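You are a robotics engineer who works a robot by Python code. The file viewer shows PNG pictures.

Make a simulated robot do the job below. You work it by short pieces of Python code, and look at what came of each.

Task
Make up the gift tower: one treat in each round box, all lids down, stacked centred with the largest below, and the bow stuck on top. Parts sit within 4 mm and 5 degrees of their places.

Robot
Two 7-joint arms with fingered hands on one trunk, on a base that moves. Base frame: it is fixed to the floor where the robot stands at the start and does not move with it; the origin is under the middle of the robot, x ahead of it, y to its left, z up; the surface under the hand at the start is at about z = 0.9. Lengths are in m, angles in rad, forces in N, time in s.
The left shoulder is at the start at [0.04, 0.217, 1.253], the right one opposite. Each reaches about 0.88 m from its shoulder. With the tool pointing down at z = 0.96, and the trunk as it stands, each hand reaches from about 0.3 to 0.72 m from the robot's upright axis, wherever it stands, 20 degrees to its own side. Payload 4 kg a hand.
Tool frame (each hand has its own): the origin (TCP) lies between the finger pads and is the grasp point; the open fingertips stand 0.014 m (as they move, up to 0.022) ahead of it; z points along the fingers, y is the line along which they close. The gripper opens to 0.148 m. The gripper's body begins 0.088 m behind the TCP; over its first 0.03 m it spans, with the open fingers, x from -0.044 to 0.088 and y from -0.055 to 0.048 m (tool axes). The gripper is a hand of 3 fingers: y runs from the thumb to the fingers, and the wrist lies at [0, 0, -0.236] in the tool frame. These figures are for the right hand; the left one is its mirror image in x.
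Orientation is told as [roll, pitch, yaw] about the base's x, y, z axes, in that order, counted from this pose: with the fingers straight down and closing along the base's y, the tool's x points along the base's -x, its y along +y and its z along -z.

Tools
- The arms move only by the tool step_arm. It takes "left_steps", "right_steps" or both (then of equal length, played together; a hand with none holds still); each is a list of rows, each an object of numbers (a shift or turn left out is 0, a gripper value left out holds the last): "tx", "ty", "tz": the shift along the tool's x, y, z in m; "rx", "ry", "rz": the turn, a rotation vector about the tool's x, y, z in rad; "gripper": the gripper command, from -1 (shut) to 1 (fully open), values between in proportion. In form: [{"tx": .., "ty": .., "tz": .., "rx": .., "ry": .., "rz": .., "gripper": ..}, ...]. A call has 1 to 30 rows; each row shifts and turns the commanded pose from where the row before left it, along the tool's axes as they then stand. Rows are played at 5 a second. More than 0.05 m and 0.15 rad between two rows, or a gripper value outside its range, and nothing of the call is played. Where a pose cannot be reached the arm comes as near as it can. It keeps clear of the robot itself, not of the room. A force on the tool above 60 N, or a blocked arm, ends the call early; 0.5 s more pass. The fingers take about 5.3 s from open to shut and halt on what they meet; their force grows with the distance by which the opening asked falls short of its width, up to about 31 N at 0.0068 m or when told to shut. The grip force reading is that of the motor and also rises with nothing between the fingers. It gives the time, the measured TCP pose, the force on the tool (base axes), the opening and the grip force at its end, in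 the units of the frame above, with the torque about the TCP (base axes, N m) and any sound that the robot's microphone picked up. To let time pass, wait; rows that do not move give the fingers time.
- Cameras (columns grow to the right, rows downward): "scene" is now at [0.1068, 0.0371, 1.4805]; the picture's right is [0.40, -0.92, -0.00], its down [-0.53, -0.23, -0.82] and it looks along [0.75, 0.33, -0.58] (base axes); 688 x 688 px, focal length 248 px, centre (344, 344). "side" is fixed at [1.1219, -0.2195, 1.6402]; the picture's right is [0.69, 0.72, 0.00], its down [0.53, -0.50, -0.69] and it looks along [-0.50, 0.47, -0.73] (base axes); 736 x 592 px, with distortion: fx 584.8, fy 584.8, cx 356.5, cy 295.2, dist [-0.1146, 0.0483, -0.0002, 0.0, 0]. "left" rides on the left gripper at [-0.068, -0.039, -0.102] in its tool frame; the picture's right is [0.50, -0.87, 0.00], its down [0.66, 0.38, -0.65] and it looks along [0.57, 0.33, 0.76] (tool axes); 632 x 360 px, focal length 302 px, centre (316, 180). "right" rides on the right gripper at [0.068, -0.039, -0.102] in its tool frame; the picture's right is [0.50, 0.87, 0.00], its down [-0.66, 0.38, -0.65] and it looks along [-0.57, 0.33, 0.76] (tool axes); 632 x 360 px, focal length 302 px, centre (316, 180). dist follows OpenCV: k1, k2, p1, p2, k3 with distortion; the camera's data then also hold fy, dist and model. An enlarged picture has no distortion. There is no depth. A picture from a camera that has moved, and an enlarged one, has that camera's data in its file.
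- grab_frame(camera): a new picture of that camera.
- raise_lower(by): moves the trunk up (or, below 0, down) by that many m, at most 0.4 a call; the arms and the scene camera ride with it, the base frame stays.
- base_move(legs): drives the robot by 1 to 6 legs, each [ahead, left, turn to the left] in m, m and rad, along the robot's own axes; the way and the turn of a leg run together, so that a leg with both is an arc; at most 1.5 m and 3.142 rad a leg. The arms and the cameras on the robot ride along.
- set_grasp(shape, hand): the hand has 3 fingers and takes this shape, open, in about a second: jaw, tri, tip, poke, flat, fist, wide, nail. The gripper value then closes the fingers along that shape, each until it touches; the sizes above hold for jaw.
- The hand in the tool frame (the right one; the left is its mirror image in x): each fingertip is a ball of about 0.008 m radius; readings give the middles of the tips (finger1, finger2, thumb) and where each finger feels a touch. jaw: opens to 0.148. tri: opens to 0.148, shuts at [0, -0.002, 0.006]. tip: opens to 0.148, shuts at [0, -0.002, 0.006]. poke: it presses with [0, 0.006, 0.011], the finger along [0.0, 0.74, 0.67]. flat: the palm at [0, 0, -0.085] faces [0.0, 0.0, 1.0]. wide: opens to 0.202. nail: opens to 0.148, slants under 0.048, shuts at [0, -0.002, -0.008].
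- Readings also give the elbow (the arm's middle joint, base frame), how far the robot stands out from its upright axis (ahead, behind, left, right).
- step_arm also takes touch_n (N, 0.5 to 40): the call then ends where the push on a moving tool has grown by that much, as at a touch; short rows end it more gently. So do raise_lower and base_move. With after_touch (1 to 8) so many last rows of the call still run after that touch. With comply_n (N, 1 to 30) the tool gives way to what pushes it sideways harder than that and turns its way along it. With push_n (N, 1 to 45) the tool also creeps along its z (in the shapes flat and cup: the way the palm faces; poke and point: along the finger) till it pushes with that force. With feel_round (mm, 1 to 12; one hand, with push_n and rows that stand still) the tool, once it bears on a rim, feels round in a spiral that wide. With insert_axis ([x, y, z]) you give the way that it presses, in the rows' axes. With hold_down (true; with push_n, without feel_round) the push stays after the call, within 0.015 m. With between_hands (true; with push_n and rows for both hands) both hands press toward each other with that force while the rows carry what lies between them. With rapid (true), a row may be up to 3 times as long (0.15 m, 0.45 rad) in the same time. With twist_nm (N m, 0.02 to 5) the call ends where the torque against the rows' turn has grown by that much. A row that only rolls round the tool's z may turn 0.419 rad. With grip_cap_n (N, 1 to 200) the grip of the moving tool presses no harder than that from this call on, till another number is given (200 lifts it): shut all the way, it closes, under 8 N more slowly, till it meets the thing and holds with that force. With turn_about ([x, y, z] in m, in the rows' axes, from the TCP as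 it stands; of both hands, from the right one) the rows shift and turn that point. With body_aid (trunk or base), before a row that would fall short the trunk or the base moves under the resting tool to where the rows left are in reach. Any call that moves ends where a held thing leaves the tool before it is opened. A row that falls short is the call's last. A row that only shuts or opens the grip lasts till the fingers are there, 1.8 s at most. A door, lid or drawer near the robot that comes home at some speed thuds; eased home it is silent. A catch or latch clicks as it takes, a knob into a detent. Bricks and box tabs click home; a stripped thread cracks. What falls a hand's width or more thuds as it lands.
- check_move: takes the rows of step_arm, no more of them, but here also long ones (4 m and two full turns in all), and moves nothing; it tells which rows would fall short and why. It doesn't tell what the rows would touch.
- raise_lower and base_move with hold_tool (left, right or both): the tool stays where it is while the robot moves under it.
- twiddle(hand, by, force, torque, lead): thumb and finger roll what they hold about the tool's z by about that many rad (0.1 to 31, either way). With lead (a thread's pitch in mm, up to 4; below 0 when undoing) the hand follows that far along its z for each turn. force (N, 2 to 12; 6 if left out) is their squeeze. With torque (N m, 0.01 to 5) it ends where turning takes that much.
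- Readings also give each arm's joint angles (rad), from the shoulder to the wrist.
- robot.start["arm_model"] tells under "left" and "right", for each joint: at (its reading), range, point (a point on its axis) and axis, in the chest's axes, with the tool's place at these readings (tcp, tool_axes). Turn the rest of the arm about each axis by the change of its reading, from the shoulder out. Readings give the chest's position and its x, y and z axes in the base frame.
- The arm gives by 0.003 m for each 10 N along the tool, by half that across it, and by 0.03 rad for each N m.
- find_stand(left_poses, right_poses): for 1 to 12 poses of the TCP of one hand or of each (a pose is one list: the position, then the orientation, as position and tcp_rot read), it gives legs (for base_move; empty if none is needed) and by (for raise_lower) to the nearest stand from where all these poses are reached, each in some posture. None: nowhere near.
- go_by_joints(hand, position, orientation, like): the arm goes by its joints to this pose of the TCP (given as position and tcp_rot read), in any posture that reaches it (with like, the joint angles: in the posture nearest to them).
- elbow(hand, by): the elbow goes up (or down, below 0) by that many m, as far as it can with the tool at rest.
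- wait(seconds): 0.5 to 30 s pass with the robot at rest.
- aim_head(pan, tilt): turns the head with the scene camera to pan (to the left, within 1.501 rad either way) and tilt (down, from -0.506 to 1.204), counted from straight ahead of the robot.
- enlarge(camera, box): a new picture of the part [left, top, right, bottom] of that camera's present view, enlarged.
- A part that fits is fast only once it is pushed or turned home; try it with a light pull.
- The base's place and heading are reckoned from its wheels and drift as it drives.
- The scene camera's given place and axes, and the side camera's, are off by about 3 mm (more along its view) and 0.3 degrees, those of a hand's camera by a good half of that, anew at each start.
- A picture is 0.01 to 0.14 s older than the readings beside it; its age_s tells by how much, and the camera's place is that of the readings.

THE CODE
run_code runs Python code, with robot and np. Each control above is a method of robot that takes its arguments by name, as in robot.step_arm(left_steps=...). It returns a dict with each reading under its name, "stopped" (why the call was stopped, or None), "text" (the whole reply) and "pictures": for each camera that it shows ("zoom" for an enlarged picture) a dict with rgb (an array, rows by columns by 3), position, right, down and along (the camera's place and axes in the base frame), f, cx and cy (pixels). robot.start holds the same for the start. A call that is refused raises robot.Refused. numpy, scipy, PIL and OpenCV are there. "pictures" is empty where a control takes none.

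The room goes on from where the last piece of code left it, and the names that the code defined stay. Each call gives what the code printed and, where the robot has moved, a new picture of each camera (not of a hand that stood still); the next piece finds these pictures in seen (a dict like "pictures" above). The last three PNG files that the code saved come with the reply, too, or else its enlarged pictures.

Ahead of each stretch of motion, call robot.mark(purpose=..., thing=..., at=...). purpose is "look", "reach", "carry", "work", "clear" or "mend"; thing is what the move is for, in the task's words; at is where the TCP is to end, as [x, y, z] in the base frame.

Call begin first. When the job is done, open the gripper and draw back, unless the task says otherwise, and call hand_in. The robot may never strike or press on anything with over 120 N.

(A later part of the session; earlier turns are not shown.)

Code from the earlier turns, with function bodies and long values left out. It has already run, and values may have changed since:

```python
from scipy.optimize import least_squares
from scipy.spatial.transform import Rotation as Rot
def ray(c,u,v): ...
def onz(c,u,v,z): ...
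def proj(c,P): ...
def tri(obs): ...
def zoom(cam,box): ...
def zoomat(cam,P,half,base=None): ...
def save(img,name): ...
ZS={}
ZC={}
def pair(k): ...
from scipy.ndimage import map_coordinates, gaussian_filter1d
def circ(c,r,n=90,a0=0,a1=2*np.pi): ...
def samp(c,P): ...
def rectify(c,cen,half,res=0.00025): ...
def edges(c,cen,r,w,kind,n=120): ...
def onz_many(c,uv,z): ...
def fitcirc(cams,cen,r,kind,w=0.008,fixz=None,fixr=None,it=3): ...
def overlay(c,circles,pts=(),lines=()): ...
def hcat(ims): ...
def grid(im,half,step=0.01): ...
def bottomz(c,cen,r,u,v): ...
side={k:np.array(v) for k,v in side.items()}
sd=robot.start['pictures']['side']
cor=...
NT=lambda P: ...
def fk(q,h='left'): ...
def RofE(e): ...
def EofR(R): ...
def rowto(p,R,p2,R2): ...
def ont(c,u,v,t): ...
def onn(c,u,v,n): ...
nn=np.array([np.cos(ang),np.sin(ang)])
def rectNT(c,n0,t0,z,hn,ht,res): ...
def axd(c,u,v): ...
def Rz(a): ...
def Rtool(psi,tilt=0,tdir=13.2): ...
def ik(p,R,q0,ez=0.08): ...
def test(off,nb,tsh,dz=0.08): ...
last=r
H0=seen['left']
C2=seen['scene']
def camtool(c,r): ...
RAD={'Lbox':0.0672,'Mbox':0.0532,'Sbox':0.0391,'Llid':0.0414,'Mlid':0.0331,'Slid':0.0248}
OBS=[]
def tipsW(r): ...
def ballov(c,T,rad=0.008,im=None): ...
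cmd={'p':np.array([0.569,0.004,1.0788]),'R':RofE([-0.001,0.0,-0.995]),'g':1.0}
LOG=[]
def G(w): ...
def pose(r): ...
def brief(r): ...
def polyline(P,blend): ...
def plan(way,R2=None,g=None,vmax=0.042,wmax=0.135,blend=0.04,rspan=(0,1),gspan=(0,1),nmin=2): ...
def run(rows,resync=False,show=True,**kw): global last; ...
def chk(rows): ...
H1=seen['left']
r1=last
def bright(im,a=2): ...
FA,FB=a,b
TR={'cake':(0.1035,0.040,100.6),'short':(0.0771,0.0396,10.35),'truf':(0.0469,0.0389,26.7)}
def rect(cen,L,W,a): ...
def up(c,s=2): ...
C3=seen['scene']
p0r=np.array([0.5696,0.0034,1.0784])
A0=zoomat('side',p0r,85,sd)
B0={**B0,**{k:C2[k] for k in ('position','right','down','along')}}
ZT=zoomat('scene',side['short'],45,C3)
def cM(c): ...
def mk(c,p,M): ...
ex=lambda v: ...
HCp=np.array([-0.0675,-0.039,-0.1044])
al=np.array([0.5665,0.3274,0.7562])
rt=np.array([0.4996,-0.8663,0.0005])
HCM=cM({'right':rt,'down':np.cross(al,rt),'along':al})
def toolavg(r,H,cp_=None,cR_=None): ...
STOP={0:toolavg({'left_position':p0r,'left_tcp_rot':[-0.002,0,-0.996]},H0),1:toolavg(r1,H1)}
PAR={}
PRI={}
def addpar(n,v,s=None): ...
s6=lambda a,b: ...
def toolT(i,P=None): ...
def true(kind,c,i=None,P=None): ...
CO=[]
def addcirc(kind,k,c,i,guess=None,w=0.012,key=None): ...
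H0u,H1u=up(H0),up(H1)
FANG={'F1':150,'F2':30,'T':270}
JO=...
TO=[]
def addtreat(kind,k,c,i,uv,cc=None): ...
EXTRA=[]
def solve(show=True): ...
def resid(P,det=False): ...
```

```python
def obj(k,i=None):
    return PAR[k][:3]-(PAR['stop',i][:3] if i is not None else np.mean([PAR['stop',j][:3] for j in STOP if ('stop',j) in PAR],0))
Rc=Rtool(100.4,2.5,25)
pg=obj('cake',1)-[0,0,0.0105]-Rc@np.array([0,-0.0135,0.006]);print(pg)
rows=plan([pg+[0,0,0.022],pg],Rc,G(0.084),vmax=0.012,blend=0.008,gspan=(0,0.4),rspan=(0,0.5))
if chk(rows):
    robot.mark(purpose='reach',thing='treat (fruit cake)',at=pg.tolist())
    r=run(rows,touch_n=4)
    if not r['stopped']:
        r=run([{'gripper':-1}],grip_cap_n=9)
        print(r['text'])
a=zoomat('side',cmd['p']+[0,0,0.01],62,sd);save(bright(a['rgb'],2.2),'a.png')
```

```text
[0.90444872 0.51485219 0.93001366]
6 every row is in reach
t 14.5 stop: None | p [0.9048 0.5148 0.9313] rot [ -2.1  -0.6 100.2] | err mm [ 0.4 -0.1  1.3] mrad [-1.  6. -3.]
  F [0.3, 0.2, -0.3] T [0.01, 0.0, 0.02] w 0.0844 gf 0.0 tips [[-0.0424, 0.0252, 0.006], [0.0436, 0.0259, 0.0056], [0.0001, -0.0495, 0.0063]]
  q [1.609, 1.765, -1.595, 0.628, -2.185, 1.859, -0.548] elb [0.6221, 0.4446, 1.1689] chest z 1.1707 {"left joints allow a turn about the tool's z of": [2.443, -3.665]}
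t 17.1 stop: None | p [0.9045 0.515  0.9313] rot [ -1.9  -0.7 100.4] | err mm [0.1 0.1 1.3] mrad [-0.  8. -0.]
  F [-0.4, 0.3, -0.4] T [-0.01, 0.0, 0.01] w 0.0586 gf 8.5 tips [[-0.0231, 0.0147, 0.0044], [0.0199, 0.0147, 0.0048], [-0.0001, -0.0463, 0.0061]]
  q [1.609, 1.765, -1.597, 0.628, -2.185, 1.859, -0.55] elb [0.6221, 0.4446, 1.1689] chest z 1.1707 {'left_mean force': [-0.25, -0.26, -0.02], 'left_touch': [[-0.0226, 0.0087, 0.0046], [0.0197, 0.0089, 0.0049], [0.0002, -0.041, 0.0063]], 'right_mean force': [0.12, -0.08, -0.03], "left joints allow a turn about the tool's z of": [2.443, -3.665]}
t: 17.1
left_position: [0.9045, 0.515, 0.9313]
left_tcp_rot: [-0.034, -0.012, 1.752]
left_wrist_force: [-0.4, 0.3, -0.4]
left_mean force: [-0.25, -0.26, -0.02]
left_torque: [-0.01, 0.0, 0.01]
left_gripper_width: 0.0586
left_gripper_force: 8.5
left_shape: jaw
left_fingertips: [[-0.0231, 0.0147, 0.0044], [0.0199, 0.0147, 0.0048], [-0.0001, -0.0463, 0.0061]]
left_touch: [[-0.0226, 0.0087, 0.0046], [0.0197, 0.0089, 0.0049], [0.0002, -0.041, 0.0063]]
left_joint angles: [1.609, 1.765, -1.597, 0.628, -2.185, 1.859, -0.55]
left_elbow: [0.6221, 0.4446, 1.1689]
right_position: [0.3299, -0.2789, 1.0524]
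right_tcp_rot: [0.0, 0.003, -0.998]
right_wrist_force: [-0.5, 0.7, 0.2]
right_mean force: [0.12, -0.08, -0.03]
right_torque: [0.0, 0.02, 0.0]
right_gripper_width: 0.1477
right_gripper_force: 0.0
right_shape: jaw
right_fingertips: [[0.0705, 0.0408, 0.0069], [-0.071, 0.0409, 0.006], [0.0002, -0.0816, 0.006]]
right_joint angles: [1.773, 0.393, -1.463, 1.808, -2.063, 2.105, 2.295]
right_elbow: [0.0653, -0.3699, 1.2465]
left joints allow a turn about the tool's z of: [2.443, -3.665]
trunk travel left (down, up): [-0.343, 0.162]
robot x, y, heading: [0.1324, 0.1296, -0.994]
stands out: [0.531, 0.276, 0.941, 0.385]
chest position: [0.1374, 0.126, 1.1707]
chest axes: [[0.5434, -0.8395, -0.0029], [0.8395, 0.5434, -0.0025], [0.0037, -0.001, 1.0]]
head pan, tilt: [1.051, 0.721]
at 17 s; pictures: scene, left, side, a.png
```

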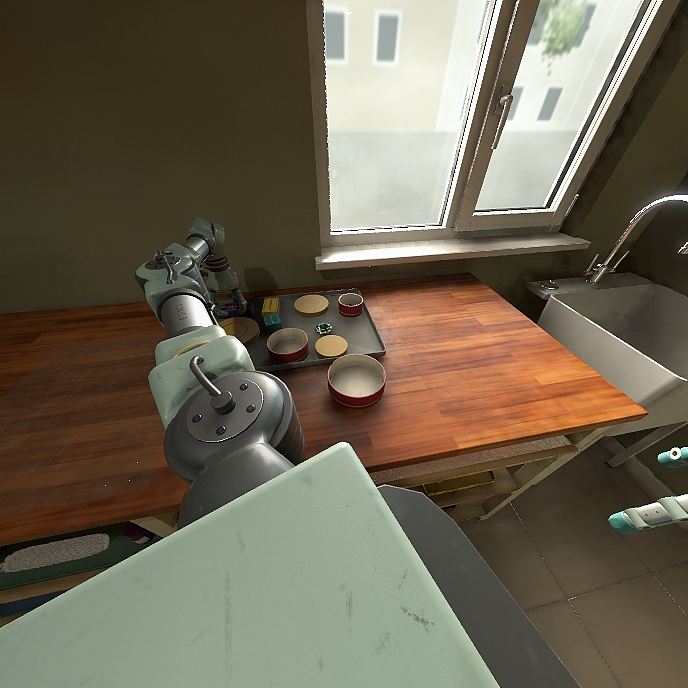

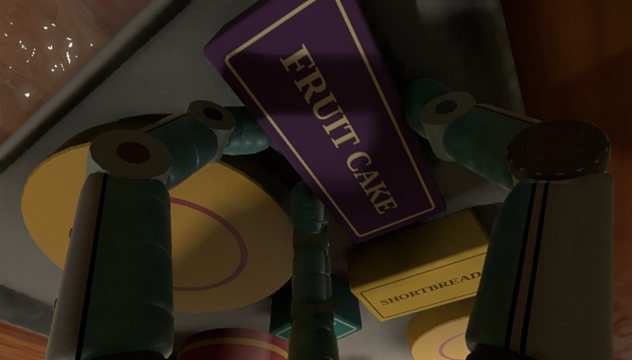

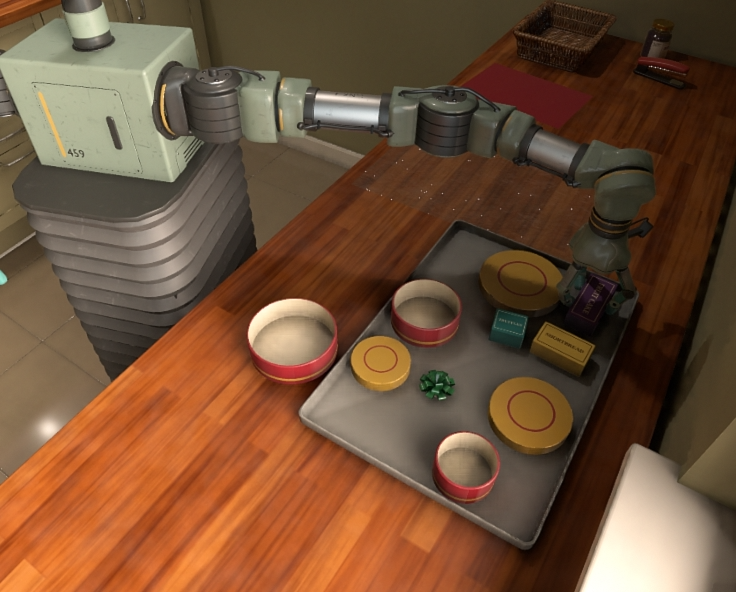

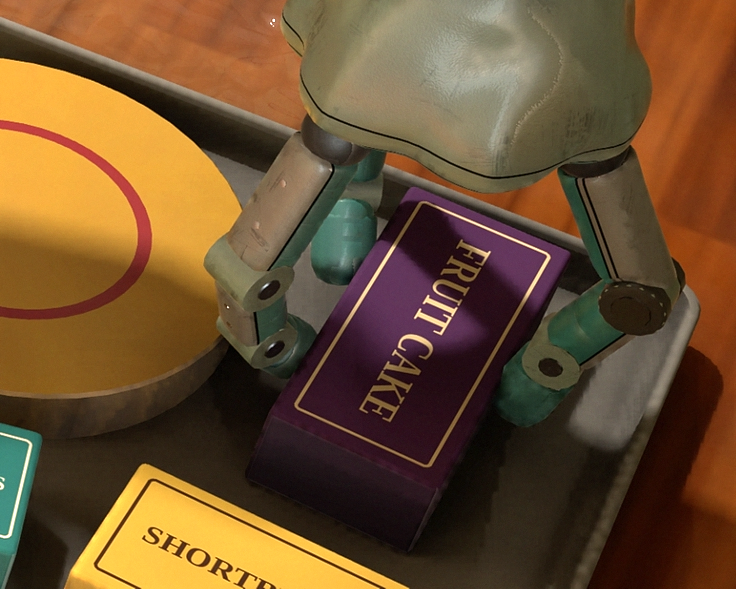

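```python
def newstop(r=None,H=None):
    r=last if r is None else r
    H=robot.grab_frame(camera='left')['pictures']['left'] if H is None else H
    i=max(STOP)+1;STOP[i]=toolavg(r,H);return i,H
def framepts(L,W,n=10):
    P=[];N=[]
    for s in np.linspace(-0.85,0.85,n):
        for sg in (1,-1):
            P+=[[s*L/2,sg*W/2,0],[sg*L/2,s*W/2,0]];N+=[[0,sg,0],[sg,0,0]]
    return np.array(P),np.array(N,float)
def plane_hit(c,uv,p,R):
    d=c['along'][None]+np.outer((uv[:,0]-c['cx'])/c['f'],c['right'])+np.outer((uv[:,1]-c['cy'])/c['f'],c['down'])
    s=((p-c['position'])@R[:,2])/(d@R[:,2]);return (c['position']+d*s[:,None]-p)@R
def fittreat(k,cams,p,R,tiltsig=0.1,w0=0.004):
    L,W=PAR[k][3:5];P,N=framepts(L,W);sg=-1 if k=='short' else 1;Ri=R.copy()
    for w in (w0,0.0025,0.0015):
        ob=[];s=np.arange(-w-0.002,w+0.002,0.0001)
        for c in cams:
            uv=[];ix=[];sc_=[]
            for j in range(len(P)):
                X=p+(P[j]+s[:,None]*N[j])@R.T;v=samp(c,X)[:,0]
                if np.isnan(v).any():continue
                g=-sg*gaussian_filter1d(np.log(v+8),5,order=2);m=20+np.argmax(g[20:-20]);uv.append(proj(c,X[m])[0]);ix.append(j);sc_.append(g[m])
            ok=np.array(sc_)>0.4*np.median(sc_);ob.append((c,np.array(uv)[ok],np.array(ix)[ok]))
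        def f(x):
            R2=ex(x[3:])@R
            return np.concatenate([((plane_hit(c,uv,p+x[:3],R2)-P[ix])*N[ix]).sum(1)/0.0002 for c,uv,ix in ob]+[(R2[:,2]-Ri[:,2])[:2]/tiltsig])
        so=least_squares(f,np.zeros(6),loss='cauchy',f_scale=2,x_scale=[.001]*3+[.02]*3);p=p+so.x[:3];R=ex(so.x[3:])@R
    return p,R,np.median(np.abs(so.fun))*0.2
i2,H2=newstop(H=seen['left']);hc=true('left',H2,i2);sc2=true('side',a)
for cams in ([hc],[hc,sc2]):
    pc,Rk,e=fittreat('cake',cams,PAR['cake'][:3]+[0.002,0,0],Rz(PAR['cake'][5]));print(pc.round(4),Rot.from_matrix(Rk).as_euler('xyz',degrees=True).round(1),e)
pt,Rt=toolT(i2);inh=(Rt.T@(pc-pt),Rt.T@Rk);print(inh[0].round(4))
print('tips under top',((tipsW(last)-pc)@Rk).round(4))
def joint(c,i,fn,u,v,w):
    p,R=toolT(i);a_=np.radians(FANG[fn]);e=np.array([np.cos(a_),np.sin(a_),0]);l=np.array([-e[1],e[0],0])
    o=R.T@(c['position']-p);d=R.T@ray(c,u+.5,v+.5);s=(np.sign(o@l)*w-o@l)/(d@l);X=o+s*d;return np.array([X@e,X[2]]).round(4)
print(joint(hc,i2,'F1',211,113,0.0082),joint(hc,i2,'F1',129,152,0.0092),joint(hc,i2,'T',446,106,0.0082),joint(sc2,i2,'T',550,367,0.0082))
# box floor height from its far floor edge
c=true('side',ZS['Lbox']);print('floor',bottomz(c,PAR['Lbox'],0.067,400,198),bottomz(true('side',ZS['Mbox']),PAR['Mbox'],0.053,350,256),bottomz(true('side',ZS['Mbox']),PAR['Mbox'],0.0558,365,555))
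```

```text
[0.9193 0.5185 0.9346] [ -0.1   0.1 100.6] 0.0032535742931806555
[0.9192 0.5194 0.9352] [ -0.2   0.3 100.6] 0.1025724708446224
[-0.0014 -0.0157 -0.0042]
tips under top [[ 0.0216  0.0297 -0.0083]
 [-0.0214  0.0299 -0.0094]
 [-0.0017 -0.0312 -0.0085]]
[ 0.0443 -0.0145] [ 0.0559 -0.0457] [ 0.0518 -0.0169] [ 0.0515 -0.018 ]
floor 0.9043999999999973 0.9079999999999969 0.9050999999999972
at 17 s; pictures: none, as the robot has not moved
```

```python
def toolfor(po,Ro,inh):
    R=Ro@inh[1].T;return np.array(po)-R@inh[0],R
psi=20;thd=np.array([np.sin(np.radians(psi)),-np.cos(np.radians(psi)),0])
Lb=obj('Lbox',0);top=Lb+thd*0.002;top[2]=0.9044+0.030
pp,Rp=toolfor(top,Rz(np.radians(psi)),inh);print(pp)
ph=pp+[0,0,0.052]
rows=plan([cmd['p']+np.r_[-0.004*nn,0.09],ph+[0,0,0.04],ph],Rp,blend=0.05,rspan=(0.08,0.95))
if chk(rows):
    robot.mark(purpose='carry',thing='treat (fruit cake)',at=pp.tolist())
    r=run(rows)
def look_treat(k,box):
    global i_,H_,hc,sc2
    i_,H_=newstop();hc=true('left',H_,i_);pt,Rt=toolT(i_)
    a=zoomat('side',PAR[box][:3]+[0,0,0.02],65,sd);sc2=true('side',a)
    pc,Rk,e=fittreat(k,[hc],pt+Rt@inh[0],Rt@inh[1]);print('hand',pc.round(4),Rot.from_matrix(Rk).as_euler('xyz',degrees=True).round(1),round(e,3),'inh',(Rt.T@(pc-pt)).round(4))
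    pc2,Rk2,e=fittreat(k,[hc,sc2],pc,Rk);print('both',pc2.round(4),Rot.from_matrix(Rk2).as_euler('xyz',degrees=True).round(1),round(e,3))
    for nm,c in (('hand',hc),('side',sc2)):
        q,e,n=fitcirc([c],PAR[box][:3],PAR[box][3],'rim',w=0.005,fixz=PAR[box][2]);print(box,nm,q.round(4),round(e,5),n)
    hu=up(hc);pts_=rect(pc,*PAR[k][3:5],np.degrees(np.arctan2(Rk[1,0],Rk[0,0])))
    save(hcat([overlay(sc2,[(PAR[box][:3],PAR[box][3],(0,255,0))],pts_),overlay(hu,[(PAR[box][:3],PAR[box][3],(0,255,0))],pts_)[:,250:1000]]),'a.png')
    return pc,Rk
pc,Rk=look_treat('cake','Lbox')
```

```text
[0.62434471 0.11646291 0.92967384]
17 every row is in reach
t 21.3 stop: None | p [0.6218 0.117  0.9834] rot [-1.8 -0.9 19.7] | err mm [-2.5  0.5  1.7] mrad [ 0.  2. -1.]
  F [-0.3, -0.5, -1.9] T [0.05, 0.02, -0.01] w 0.0578 gf 8.7 tips [[-0.0209, 0.0136, 0.0042], [0.0178, 0.0136, 0.004], [0.0002, -0.0471, 0.0056]]
  q [1.478, 1.611, -1.269, 2.426, -2.147, 2.077, -0.113] elb [0.6525, 0.4004, 1.1796] chest z 1.1714 {'left_touch': [[-0.0211, 0.0078, 0.0041], [0.0181, 0.0083, 0.0041], [-0.0002, -0.0418, 0.0061]], "left joints allow a turn about the tool's z of": [2.793, -3.142]}
hand [0.6288 0.1016 0.9867] [ 0.1  1.2 19. ] 0.003 inh [-0.0011 -0.0168 -0.0032]
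both [0.6288 0.1018 0.9859] [-0.3  2.1 19.5] 0.119
Lbox hand [0.6296 0.1055 0.9455 0.0671] 0.00011 [51]
Lbox side [0.6313 0.1052 0.9455 0.0669] 9e-05 [98]
at 21 s; pictures: scene, left, side, a.png
```

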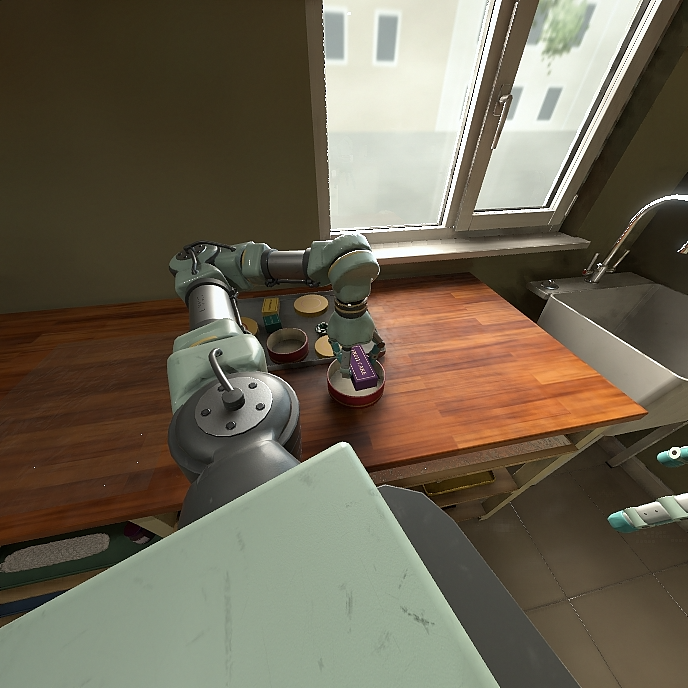

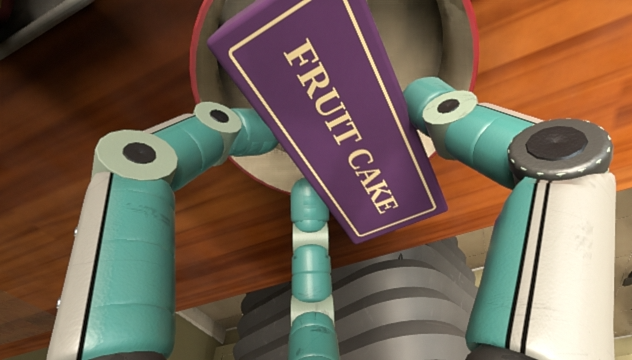

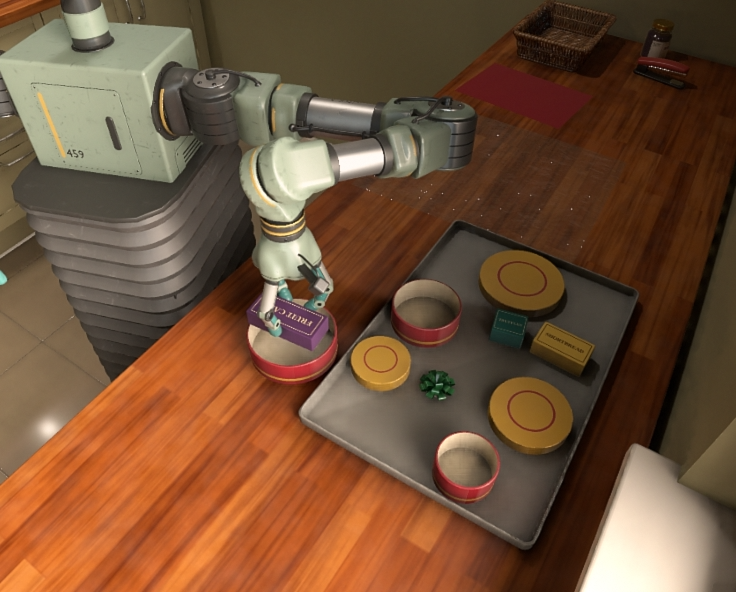

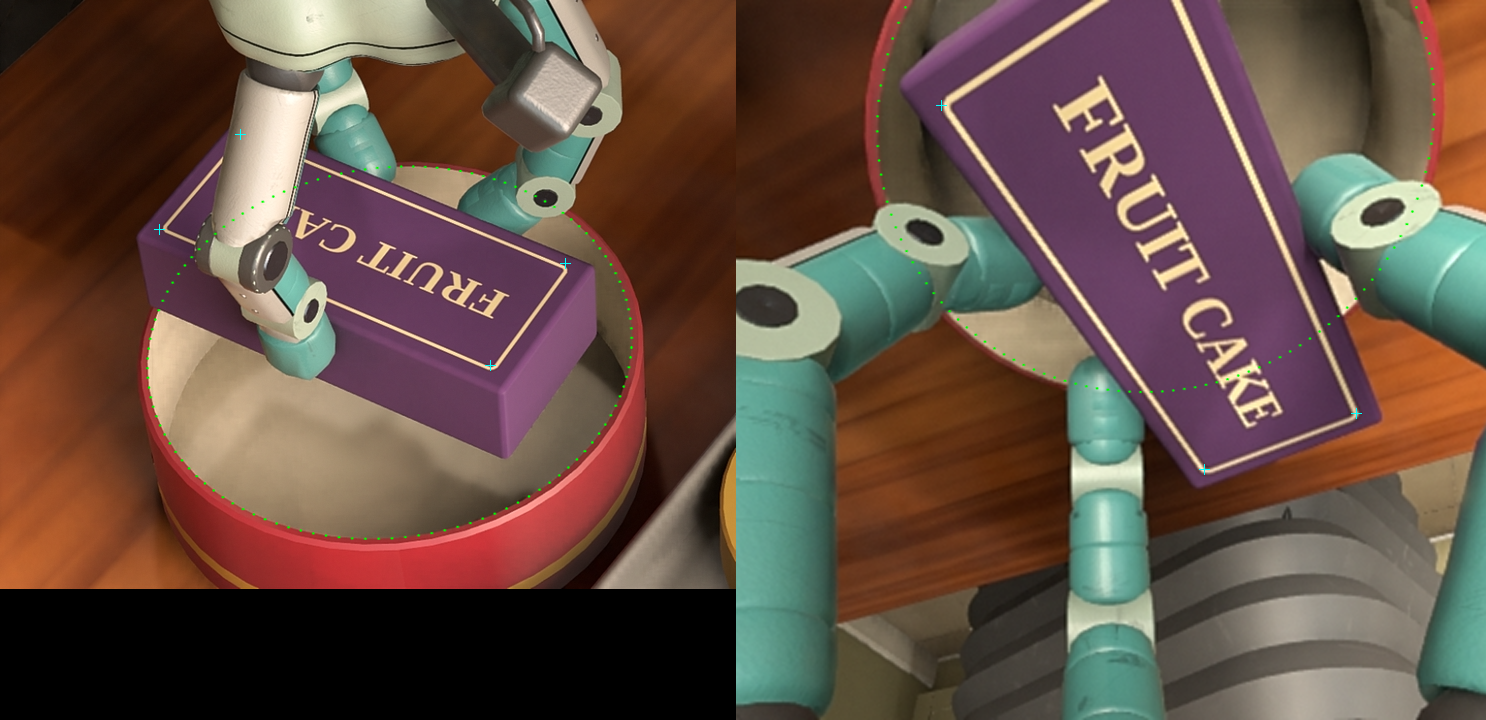

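```python
p1=cmd['p']+[0.0015,0.002,-0.008];p2=p1+[0,0,-0.044]
r=run(plan([p1,p2],vmax=0.012,blend=0.004),touch_n=3)
print(r['text'][:200] if r['stopped'] else '')
if r['left_position'][2]<0.9345:
    robot.mark(purpose='clear',thing='treat (fruit cake)',at=(cmd['p']+[0,0,0.06]).tolist())
    r=run([{'gripper':G(0.0645)}])
a=zoomat('side',PAR['Lbox'][:3],65,sd);save(overlay(true('side',a),[(PAR['Lbox'][:3],PAR['Lbox'][3],(0,255,0))]),'a.png')
```

```text
t 24.6 stop: None | p [0.6243 0.1196 0.932 ] rot [-1.9 -0.9 19.7] | err mm [-1.5  1.1  2.3] mrad [-2.  1. -1.]
  F [-1.1, -0.4, -2.1] T [0.02, -0.01, -0.04] w 0.0582 gf 9.6 tips [[-0.0213, 0.0129, 0.0037], [0.0178, 0.0136, 0.004], [0.0002, -0.0471, 0.0056]]
  q [1.361, 1.634, -1.381, 2.436, -2.196, 1.85, -0.012] elb [0.6522, 0.4046, 1.1745] chest z 1.1714 {'left_touch': [[-0.0206, 0.0068, 0.004], [0.0189, 0.008, 0.0031], [0.0003, -0.0417, 0.0063]], "left joints allow a turn about the tool's z of": [2.967, -2.967]}

t 25.6 stop: None | p [0.6247 0.1201 0.9321] rot [-1.9 -0.9 19.7] | err mm [-1.1  1.6  2.4] mrad [-2.  1. -1.]
  F [-0.2, -0.1, 0.4] T [0.01, 0.01, 0.04] w 0.0646 gf 0.1 tips [[-0.0239, 0.0148, 0.0042], [0.0197, 0.0154, 0.0038], [-0.0002, -0.0499, 0.0059]]
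  q [1.36, 1.637, -1.381, 2.435, -2.196, 1.848, -0.016] elb [0.6481, 0.4057, 1.1787] chest z 1.1714 {'left_mean force': [-0.01, -0.04, -0.73], 'right_mean force': [0.04, 0.05, 0.0], "left joints allow a turn about the tool's z of": [2.967, -2.967]}
at 26 s; pictures: scene, left, side, a.png
```

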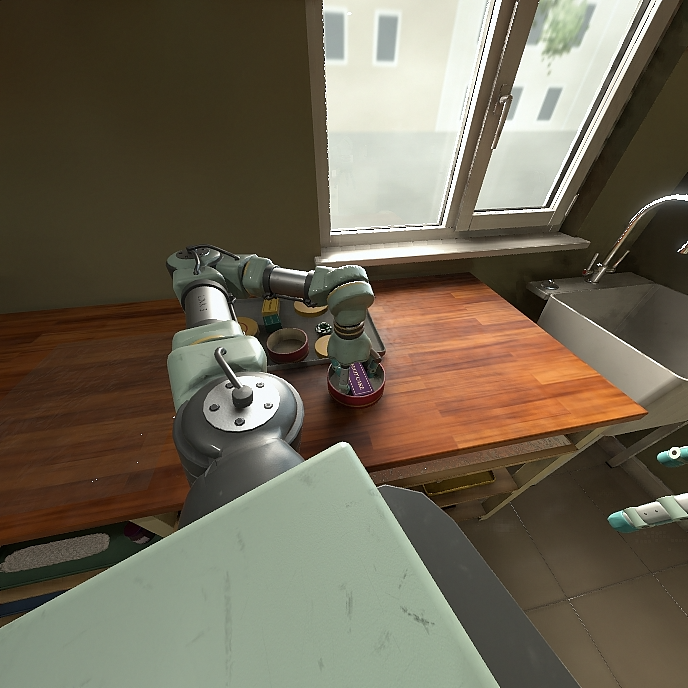

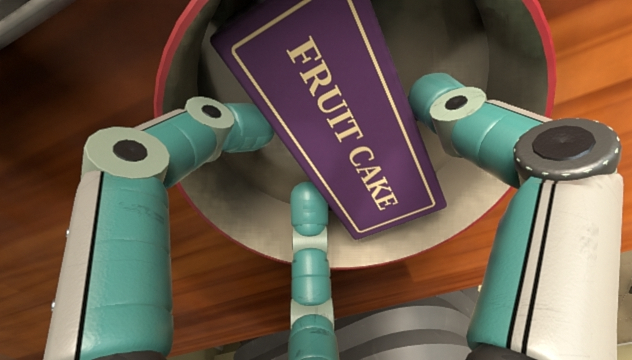

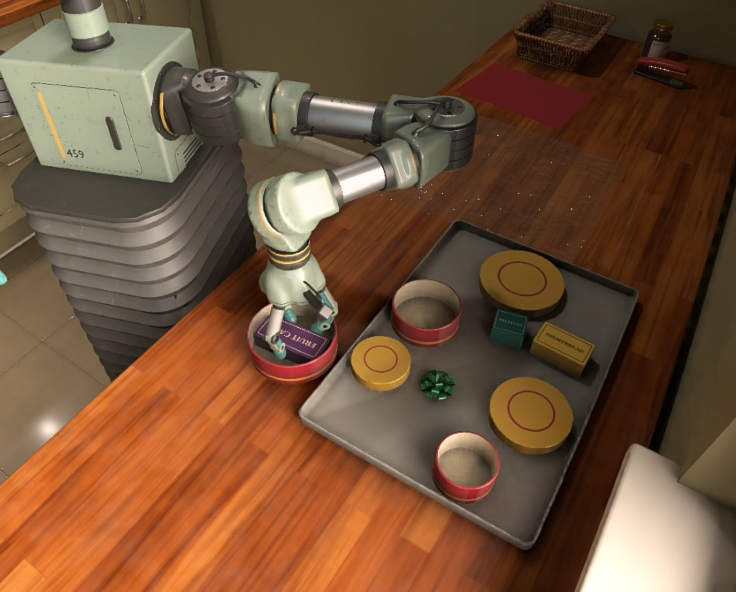

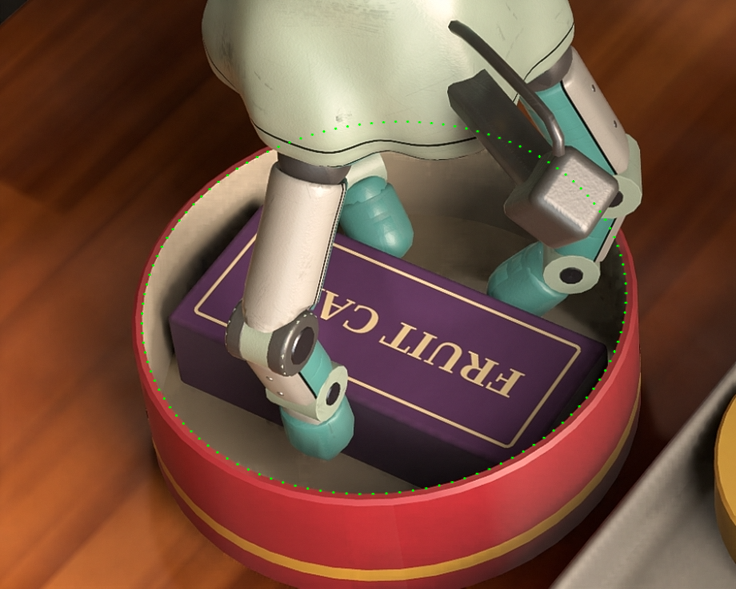

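```python
def recal():
    L=[]
    for e in LOG[::-1]:
        if e[4]:break
        L.append(e)
    if len(L)<2:return
    c0=cmd['p'].copy()
    def f(x):
        Q=ex(x[3:]);return np.concatenate([np.r_[(Q@(a-c0)+c0+x[:3]-c)/0.0007,Rot.from_matrix(Q@b@d.T).as_rotvec()/0.003] for a,b,c,d,_ in L])
    x=least_squares(f,np.zeros(6),x_scale=0.001).x;Q=ex(x[3:]);print('recal',(x*1000).round(1))
    for j in range(len(LOG)-len(L),len(LOG)):
        a,b,c,d,s=LOG[j];LOG[j]=(Q@(a-c0)+c0+x[:3],Q@b,c,d,s)
    cmd['p']=c0+x[:3];cmd['R']=Q@cmd['R']
recal()
pc,Rk=look_treat('cake','Lbox')
Rs=Rtool(10.4,4,100.4)
pg=obj('short',1)-[0,0,0.009]-Rs@np.array([0,-0.0155,0.005]);print(pg)
ph=pg+[0,0,0.035]
rows=plan([cmd['p']+[0,0,0.085],ph+np.r_[-0.01*nn,0.04],ph],Rs,G(0.082),blend=0.04,rspan=(0.1,0.9),gspan=(0.13,0.6))
if chk(rows):
    robot.mark(purpose='reach',thing='treat (shortbread)',at=pg.tolist())
    r=run(rows)
def look_pick(k):
    global i_,H_,hc,sc2
    i_,H_=newstop();hc=true('left',H_,i_)
    pc,Rk,e=fittreat(k,[hc],PAR[k][:3].copy(),Rz(PAR[k][5]),tiltsig=0.003);print('hand',pc.round(4),Rot.from_matrix(Rk).as_euler('xyz',degrees=True).round(1),round(e,3),'vs',PAR[k].round(4),'tool',toolT(i_)[0].round(4),'cmd',cmd['p'].round(4))
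    a=zoomat('side',PAR[k][:3]+[0,0,0.02],65,sd);sc2=true('side',a);hu=up(hc);pts_=rect(pc,*PAR[k][3:5],np.degrees(np.arctan2(Rk[1,0],Rk[0,0])))
    save(bright(hcat([overlay(sc2,[],pts_),overlay(hu,[],pts_)[:,250:1000]]),1.6),'a.png');return pc,Rk
pc,Rk=look_pick('short')
```

```text
recal [-1.5  1.   2.2 -0.4  3.  -2.6]
hand [0.6318 0.1033 0.9337] [-0.   0.  18.5] 0.001 inh [-0.001  -0.0175 -0.0018]
both [0.6323 0.1035 0.9341] [-0.5  0.1 18.6] 0.092
Lbox hand [0.6305 0.1052 0.9455 0.0668] 9e-05 [84]
Lbox side [0.6312 0.1052 0.9455 0.0667] 0.0001 [90]
[0.9346873  0.41412375 0.93244281]
16 every row is in reach
t 29.5 stop: None | p [0.934  0.4143 0.9663] rot [ 4.1  0.2 10.6] | err mm [-0.7  0.2 -1.1] mrad [0. 4. 3.]
  F [-0.1, -0.7, 0.1] T [-0.01, -0.04, 0.03] w 0.0813 gf 0.1 tips [[-0.0416, 0.0238, 0.0057], [0.0419, 0.0237, 0.0063], [0.0001, -0.0489, 0.0058]]
  q [1.129, 1.592, -0.974, 0.675, -2.466, 2.091, -2.028] elb [0.6562, 0.3915, 1.1805] chest z 1.1714 {"left joints allow a turn about the tool's z of": [0.873, -5.061]}
hand [0.9358 0.3994 0.9346] [-0.  -0.  10.3] 0.004 vs [0.9376 0.4005 0.9352 0.0771 0.0395 0.1823] tool [0.9346 0.4142 0.9667] cmd [0.9347 0.4141 0.9674]
at 30 s; pictures: scene, left, side, a.png
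```

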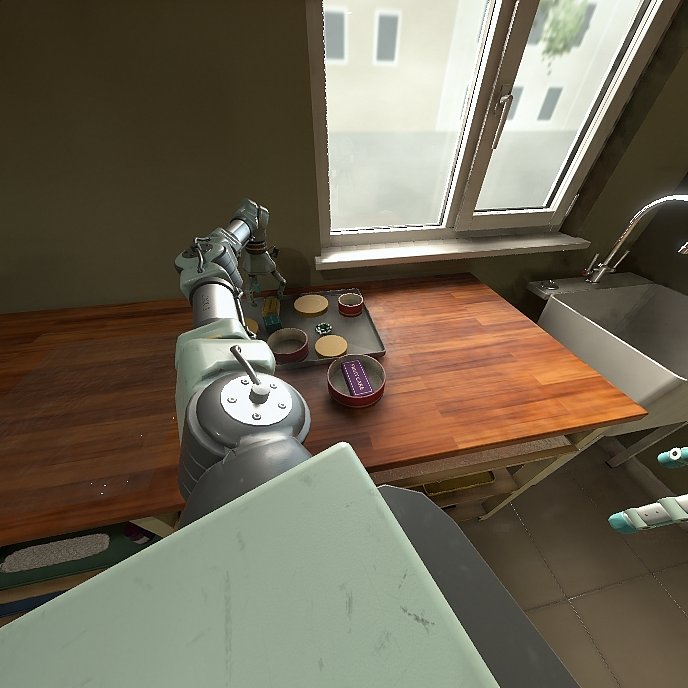

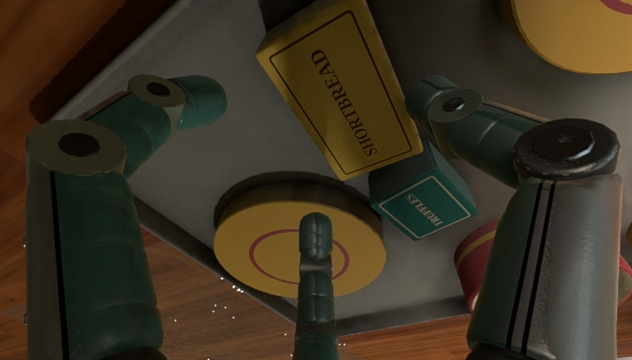

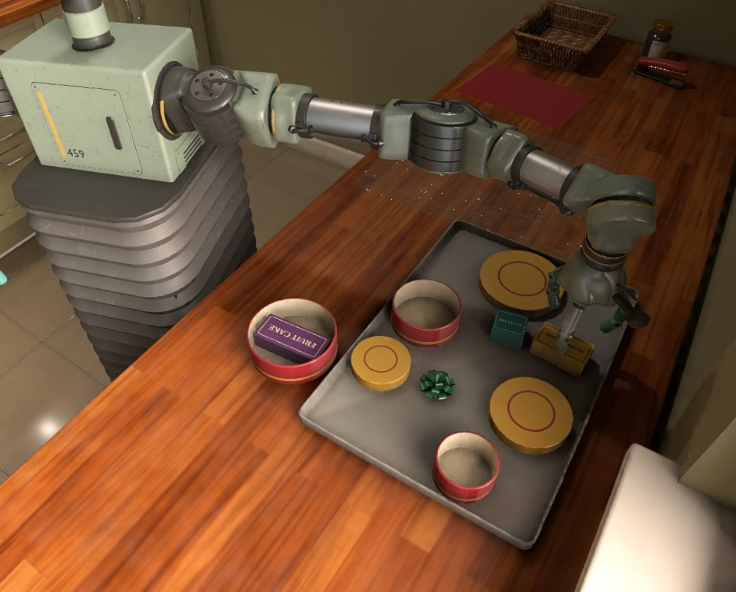

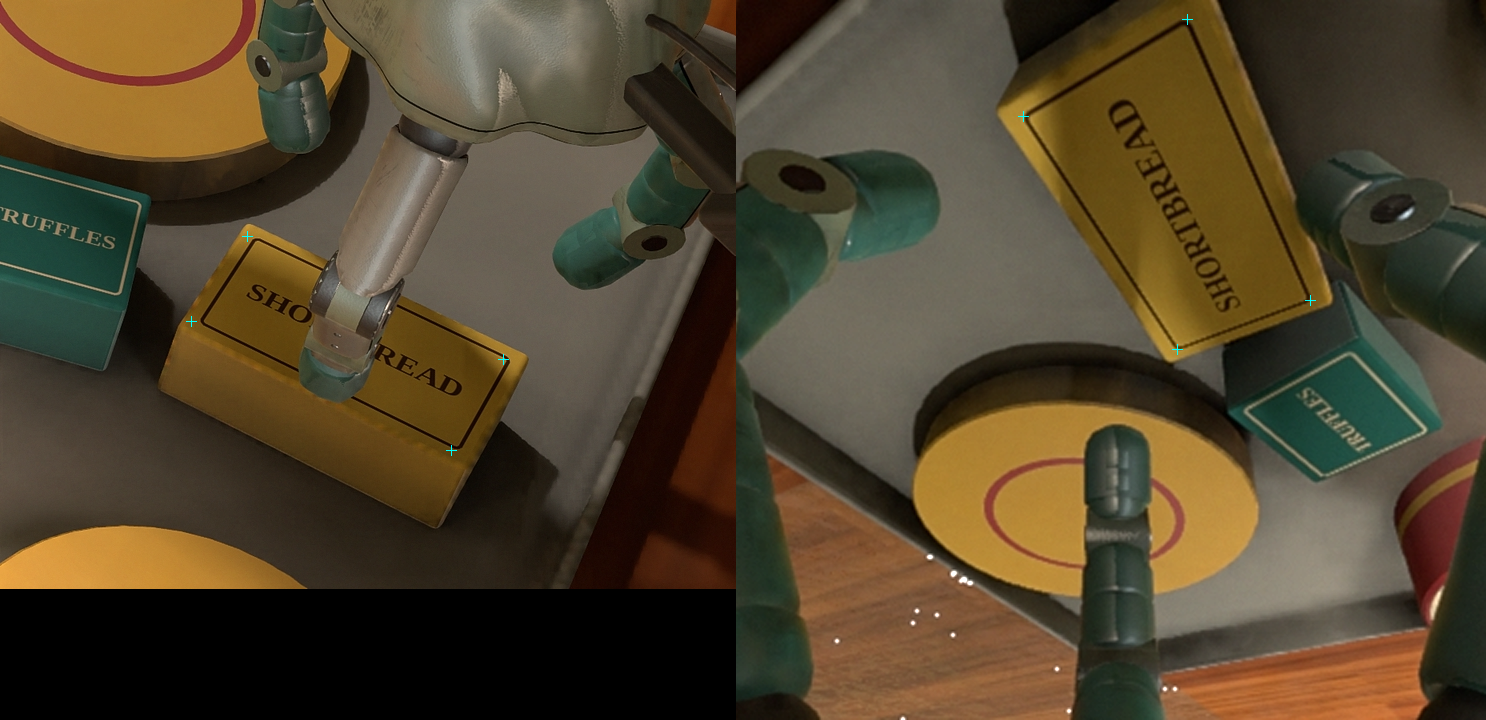

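```python
def dcmd(i):  # commanded minus measured at a stop
    return cmd['p']-toolT(i)[0]
d=dcmd(i_)
pg=pc-[0,0,0.009]-Rs@np.array([-0.0005,-0.0142,0.005])+d
p1=pc-[0,0,0.009]-Rs@np.array([-0.0005,-0.0127,0.005])+d+[0,0,0.017]
r=run(plan([p1,pg],vmax=0.012,blend=0.006),touch_n=4)
if not r['stopped']:
    r=run([{'gripper':-1}],grip_cap_n=8)
    pc,Rk=look_pick('short');pc,Rk,e=fittreat('short',[hc],pc,Rk);pt,Rt=toolT(i_);inh=(Rt.T@(pc-pt),Rt.T@Rk)
    print(inh[0].round(4),Rot.from_matrix(Rk).as_euler('xyz',degrees=True).round(1),'tips',((tipsW(last)-pc)@Rk).round(4))
```

```text
t 32.2 stop: None | p [0.9323 0.413  0.9328] rot [ 4.1  0.2 10.6] | err mm [-0.6  0.2  0.5] mrad [0. 4. 3.]
  F [0.0, -0.2, 0.2] T [-0.02, 0.0, 0.01] w 0.0813 gf 0.0 tips [[-0.0416, 0.0238, 0.0057], [0.0419, 0.0237, 0.0063], [0.0001, -0.0489, 0.0058]]
  q [1.033, 1.613, -1.108, 0.717, -2.173, 1.892, -1.885] elb [0.6541, 0.3985, 1.1798] chest z 1.1714 {"left joints allow a turn about the tool's z of": [1.047, -4.887]}
t 35.1 stop: None | p [0.9321 0.4129 0.933 ] rot [ 4.   0.2 10.6] | err mm [-0.8  0.1  0.7] mrad [-2.  4.  3.]
  F [-0.4, 0.9, -0.7] T [-0.06, 0.0, 0.03] w 0.0565 gf 7.9 tips [[-0.0164, 0.013, 0.0038], [0.0166, 0.0132, 0.003], [-0.0002, -0.048, 0.0063]]
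  q [1.033, 1.614, -1.108, 0.717, -2.171, 1.892, -1.887] elb [0.6541, 0.3985, 1.1798] chest z 1.1714 {'left_mean force': [-0.04, 0.08, 0.19], 'left_touch': [[-0.017, 0.0082, 0.0039], [0.0165, 0.0086, 0.0036], [-0.0004, -0.0418, 0.006]], 'right_mean force': [-0.04, 0.09, 0.02], "left joints allow a turn about the tool's z of": [1.047, -4.887]}
hand [0.9365 0.3961 0.9359] [ 1.8  0.  10.9] 0.022 vs [0.9376 0.4005 0.9352 0.0771 0.0395 0.1823] tool [0.9328 0.4127 0.9324] cmd [0.9329 0.4128 0.9323]
[-0.0004 -0.0167 -0.0043] [ 2.3  0.3 11. ] tips [[ 0.0155  0.0302 -0.0067]
 [-0.0175  0.0305 -0.006 ]
 [-0.001  -0.0307 -0.0109]]
at 35 s; pictures: scene, left, side, a.png
```

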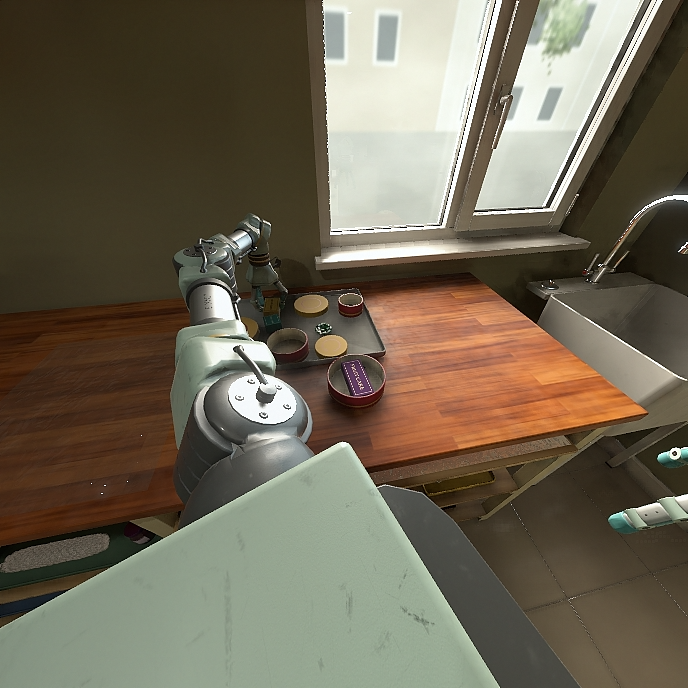

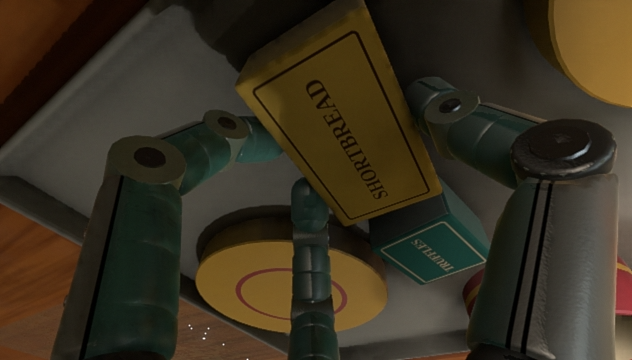

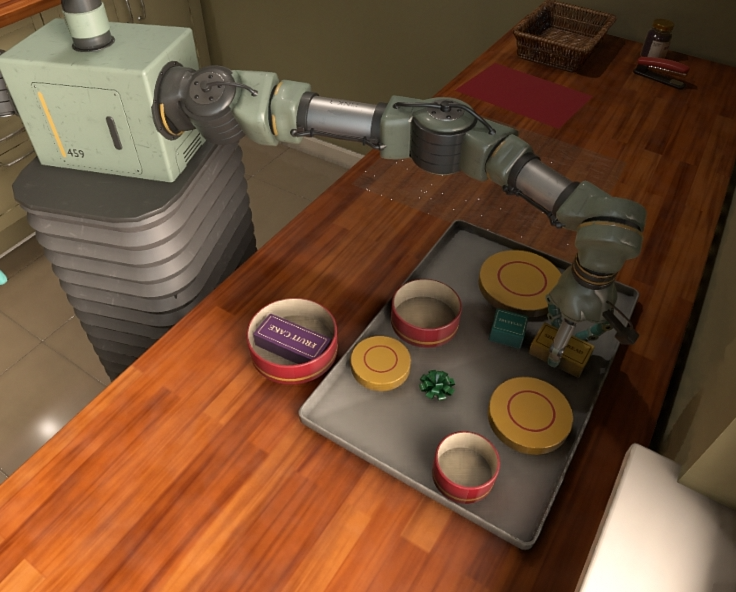

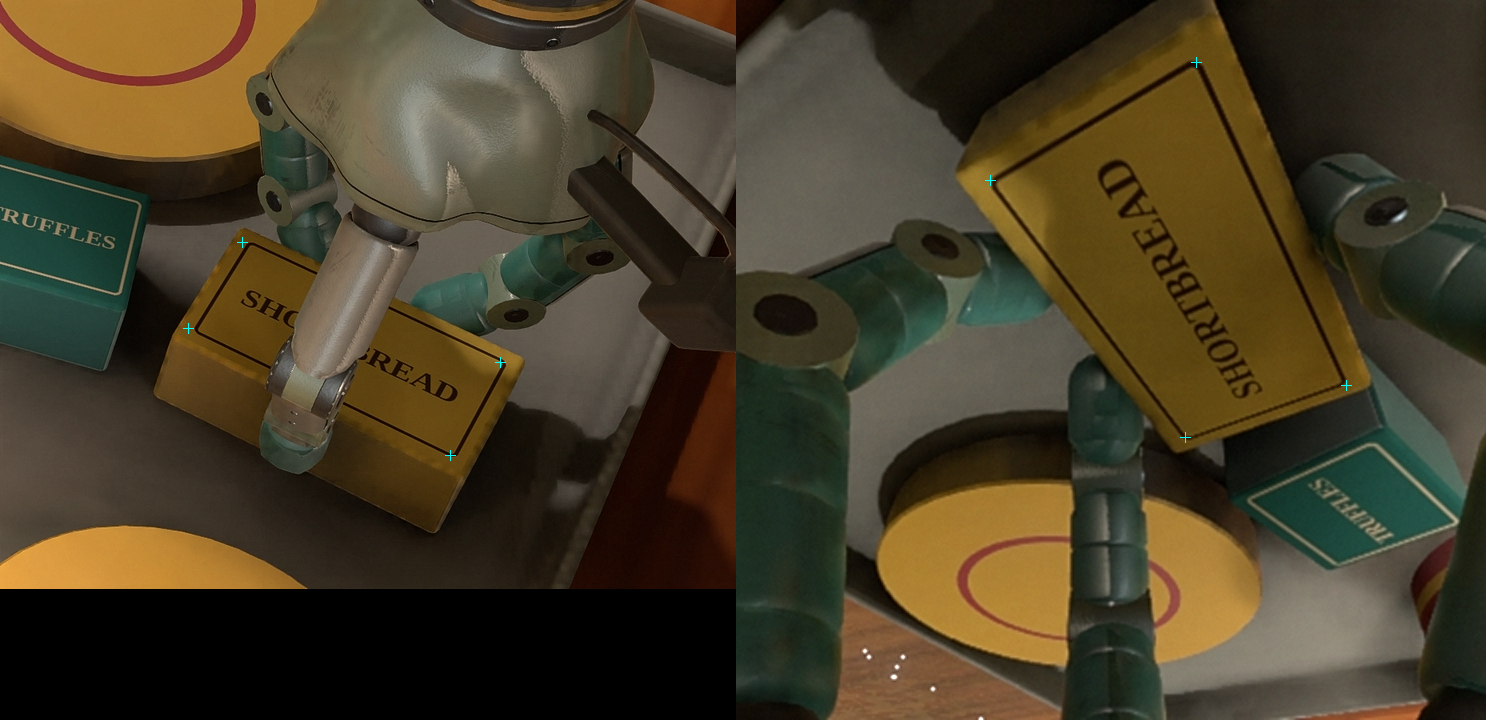

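```python
psi=16;thd=np.array([np.sin(np.radians(psi)),-np.cos(np.radians(psi)),0])
Mb=PAR['Mbox'][:3]+[-0.001,-0.0003,0];top=Mb+thd*0.002;top[2]=0.9491+0.030+0.010
ph,Rp=toolfor(top,Rz(np.radians(psi))@ex([0.04,0,0]),inh)
rows=plan([cmd['p']+np.r_[-0.002*nn,0.075],ph+[0,0,0.025],ph],Rp,blend=0.04,rspan=(0.1,0.95))
if chk(rows):
    robot.mark(purpose='carry',thing='treat (shortbread)',at=(ph-[0,0,0.045]).tolist())
    r=run(rows)
    pc,Rk=look_treat('short','Mbox');print('tips',((tipsW(last)-pc)@Rk).round(4))
```

```text
11 every row is in reach
t 38.6 stop: None | p [0.7345 0.3112 0.9858] rot [ 4.  -0.1 15.7] | err mm [ 0.2  0.5 -0.1] mrad [1. 2. 1.]
  F [0.4, 0.8, 0.3] T [0.01, 0.0, -0.01] w 0.0573 gf 7.9 tips [[-0.0161, 0.013, 0.0032], [0.0162, 0.0122, 0.0034], [-0.0002, -0.048, 0.0063]]
  q [1.445, 2.019, -1.339, 1.979, -2.236, 2.133, -1.072] elb [0.5541, 0.5104, 1.1957] chest z 1.1716 {'left_touch': [[-0.0154, 0.0068, 0.0035], [0.0161, 0.0071, 0.0042], [0.0, -0.0429, 0.0059]], "left joints allow a turn about the tool's z of": [2.094, -4.538]}
hand [0.7399 0.2942 0.9882] [ 2.8 -0.2 16.1] 0.006 inh [-0.0003 -0.0175 -0.0046]
both [0.7406 0.2942 0.9892] [ 2.2 -1.  15.9] 0.159
Mbox hand [0.7396 0.2967 0.9491 0.053 ] 0.00018 [60]
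Mbox side [0.7397 0.297  0.9491 0.053 ] 0.0001 [91]
tips [[ 0.0156  0.0307 -0.0062]
 [-0.0167  0.0301 -0.0063]
 [-0.0006 -0.0301 -0.0106]]
at 39 s; pictures: scene, left, side, a.png
```

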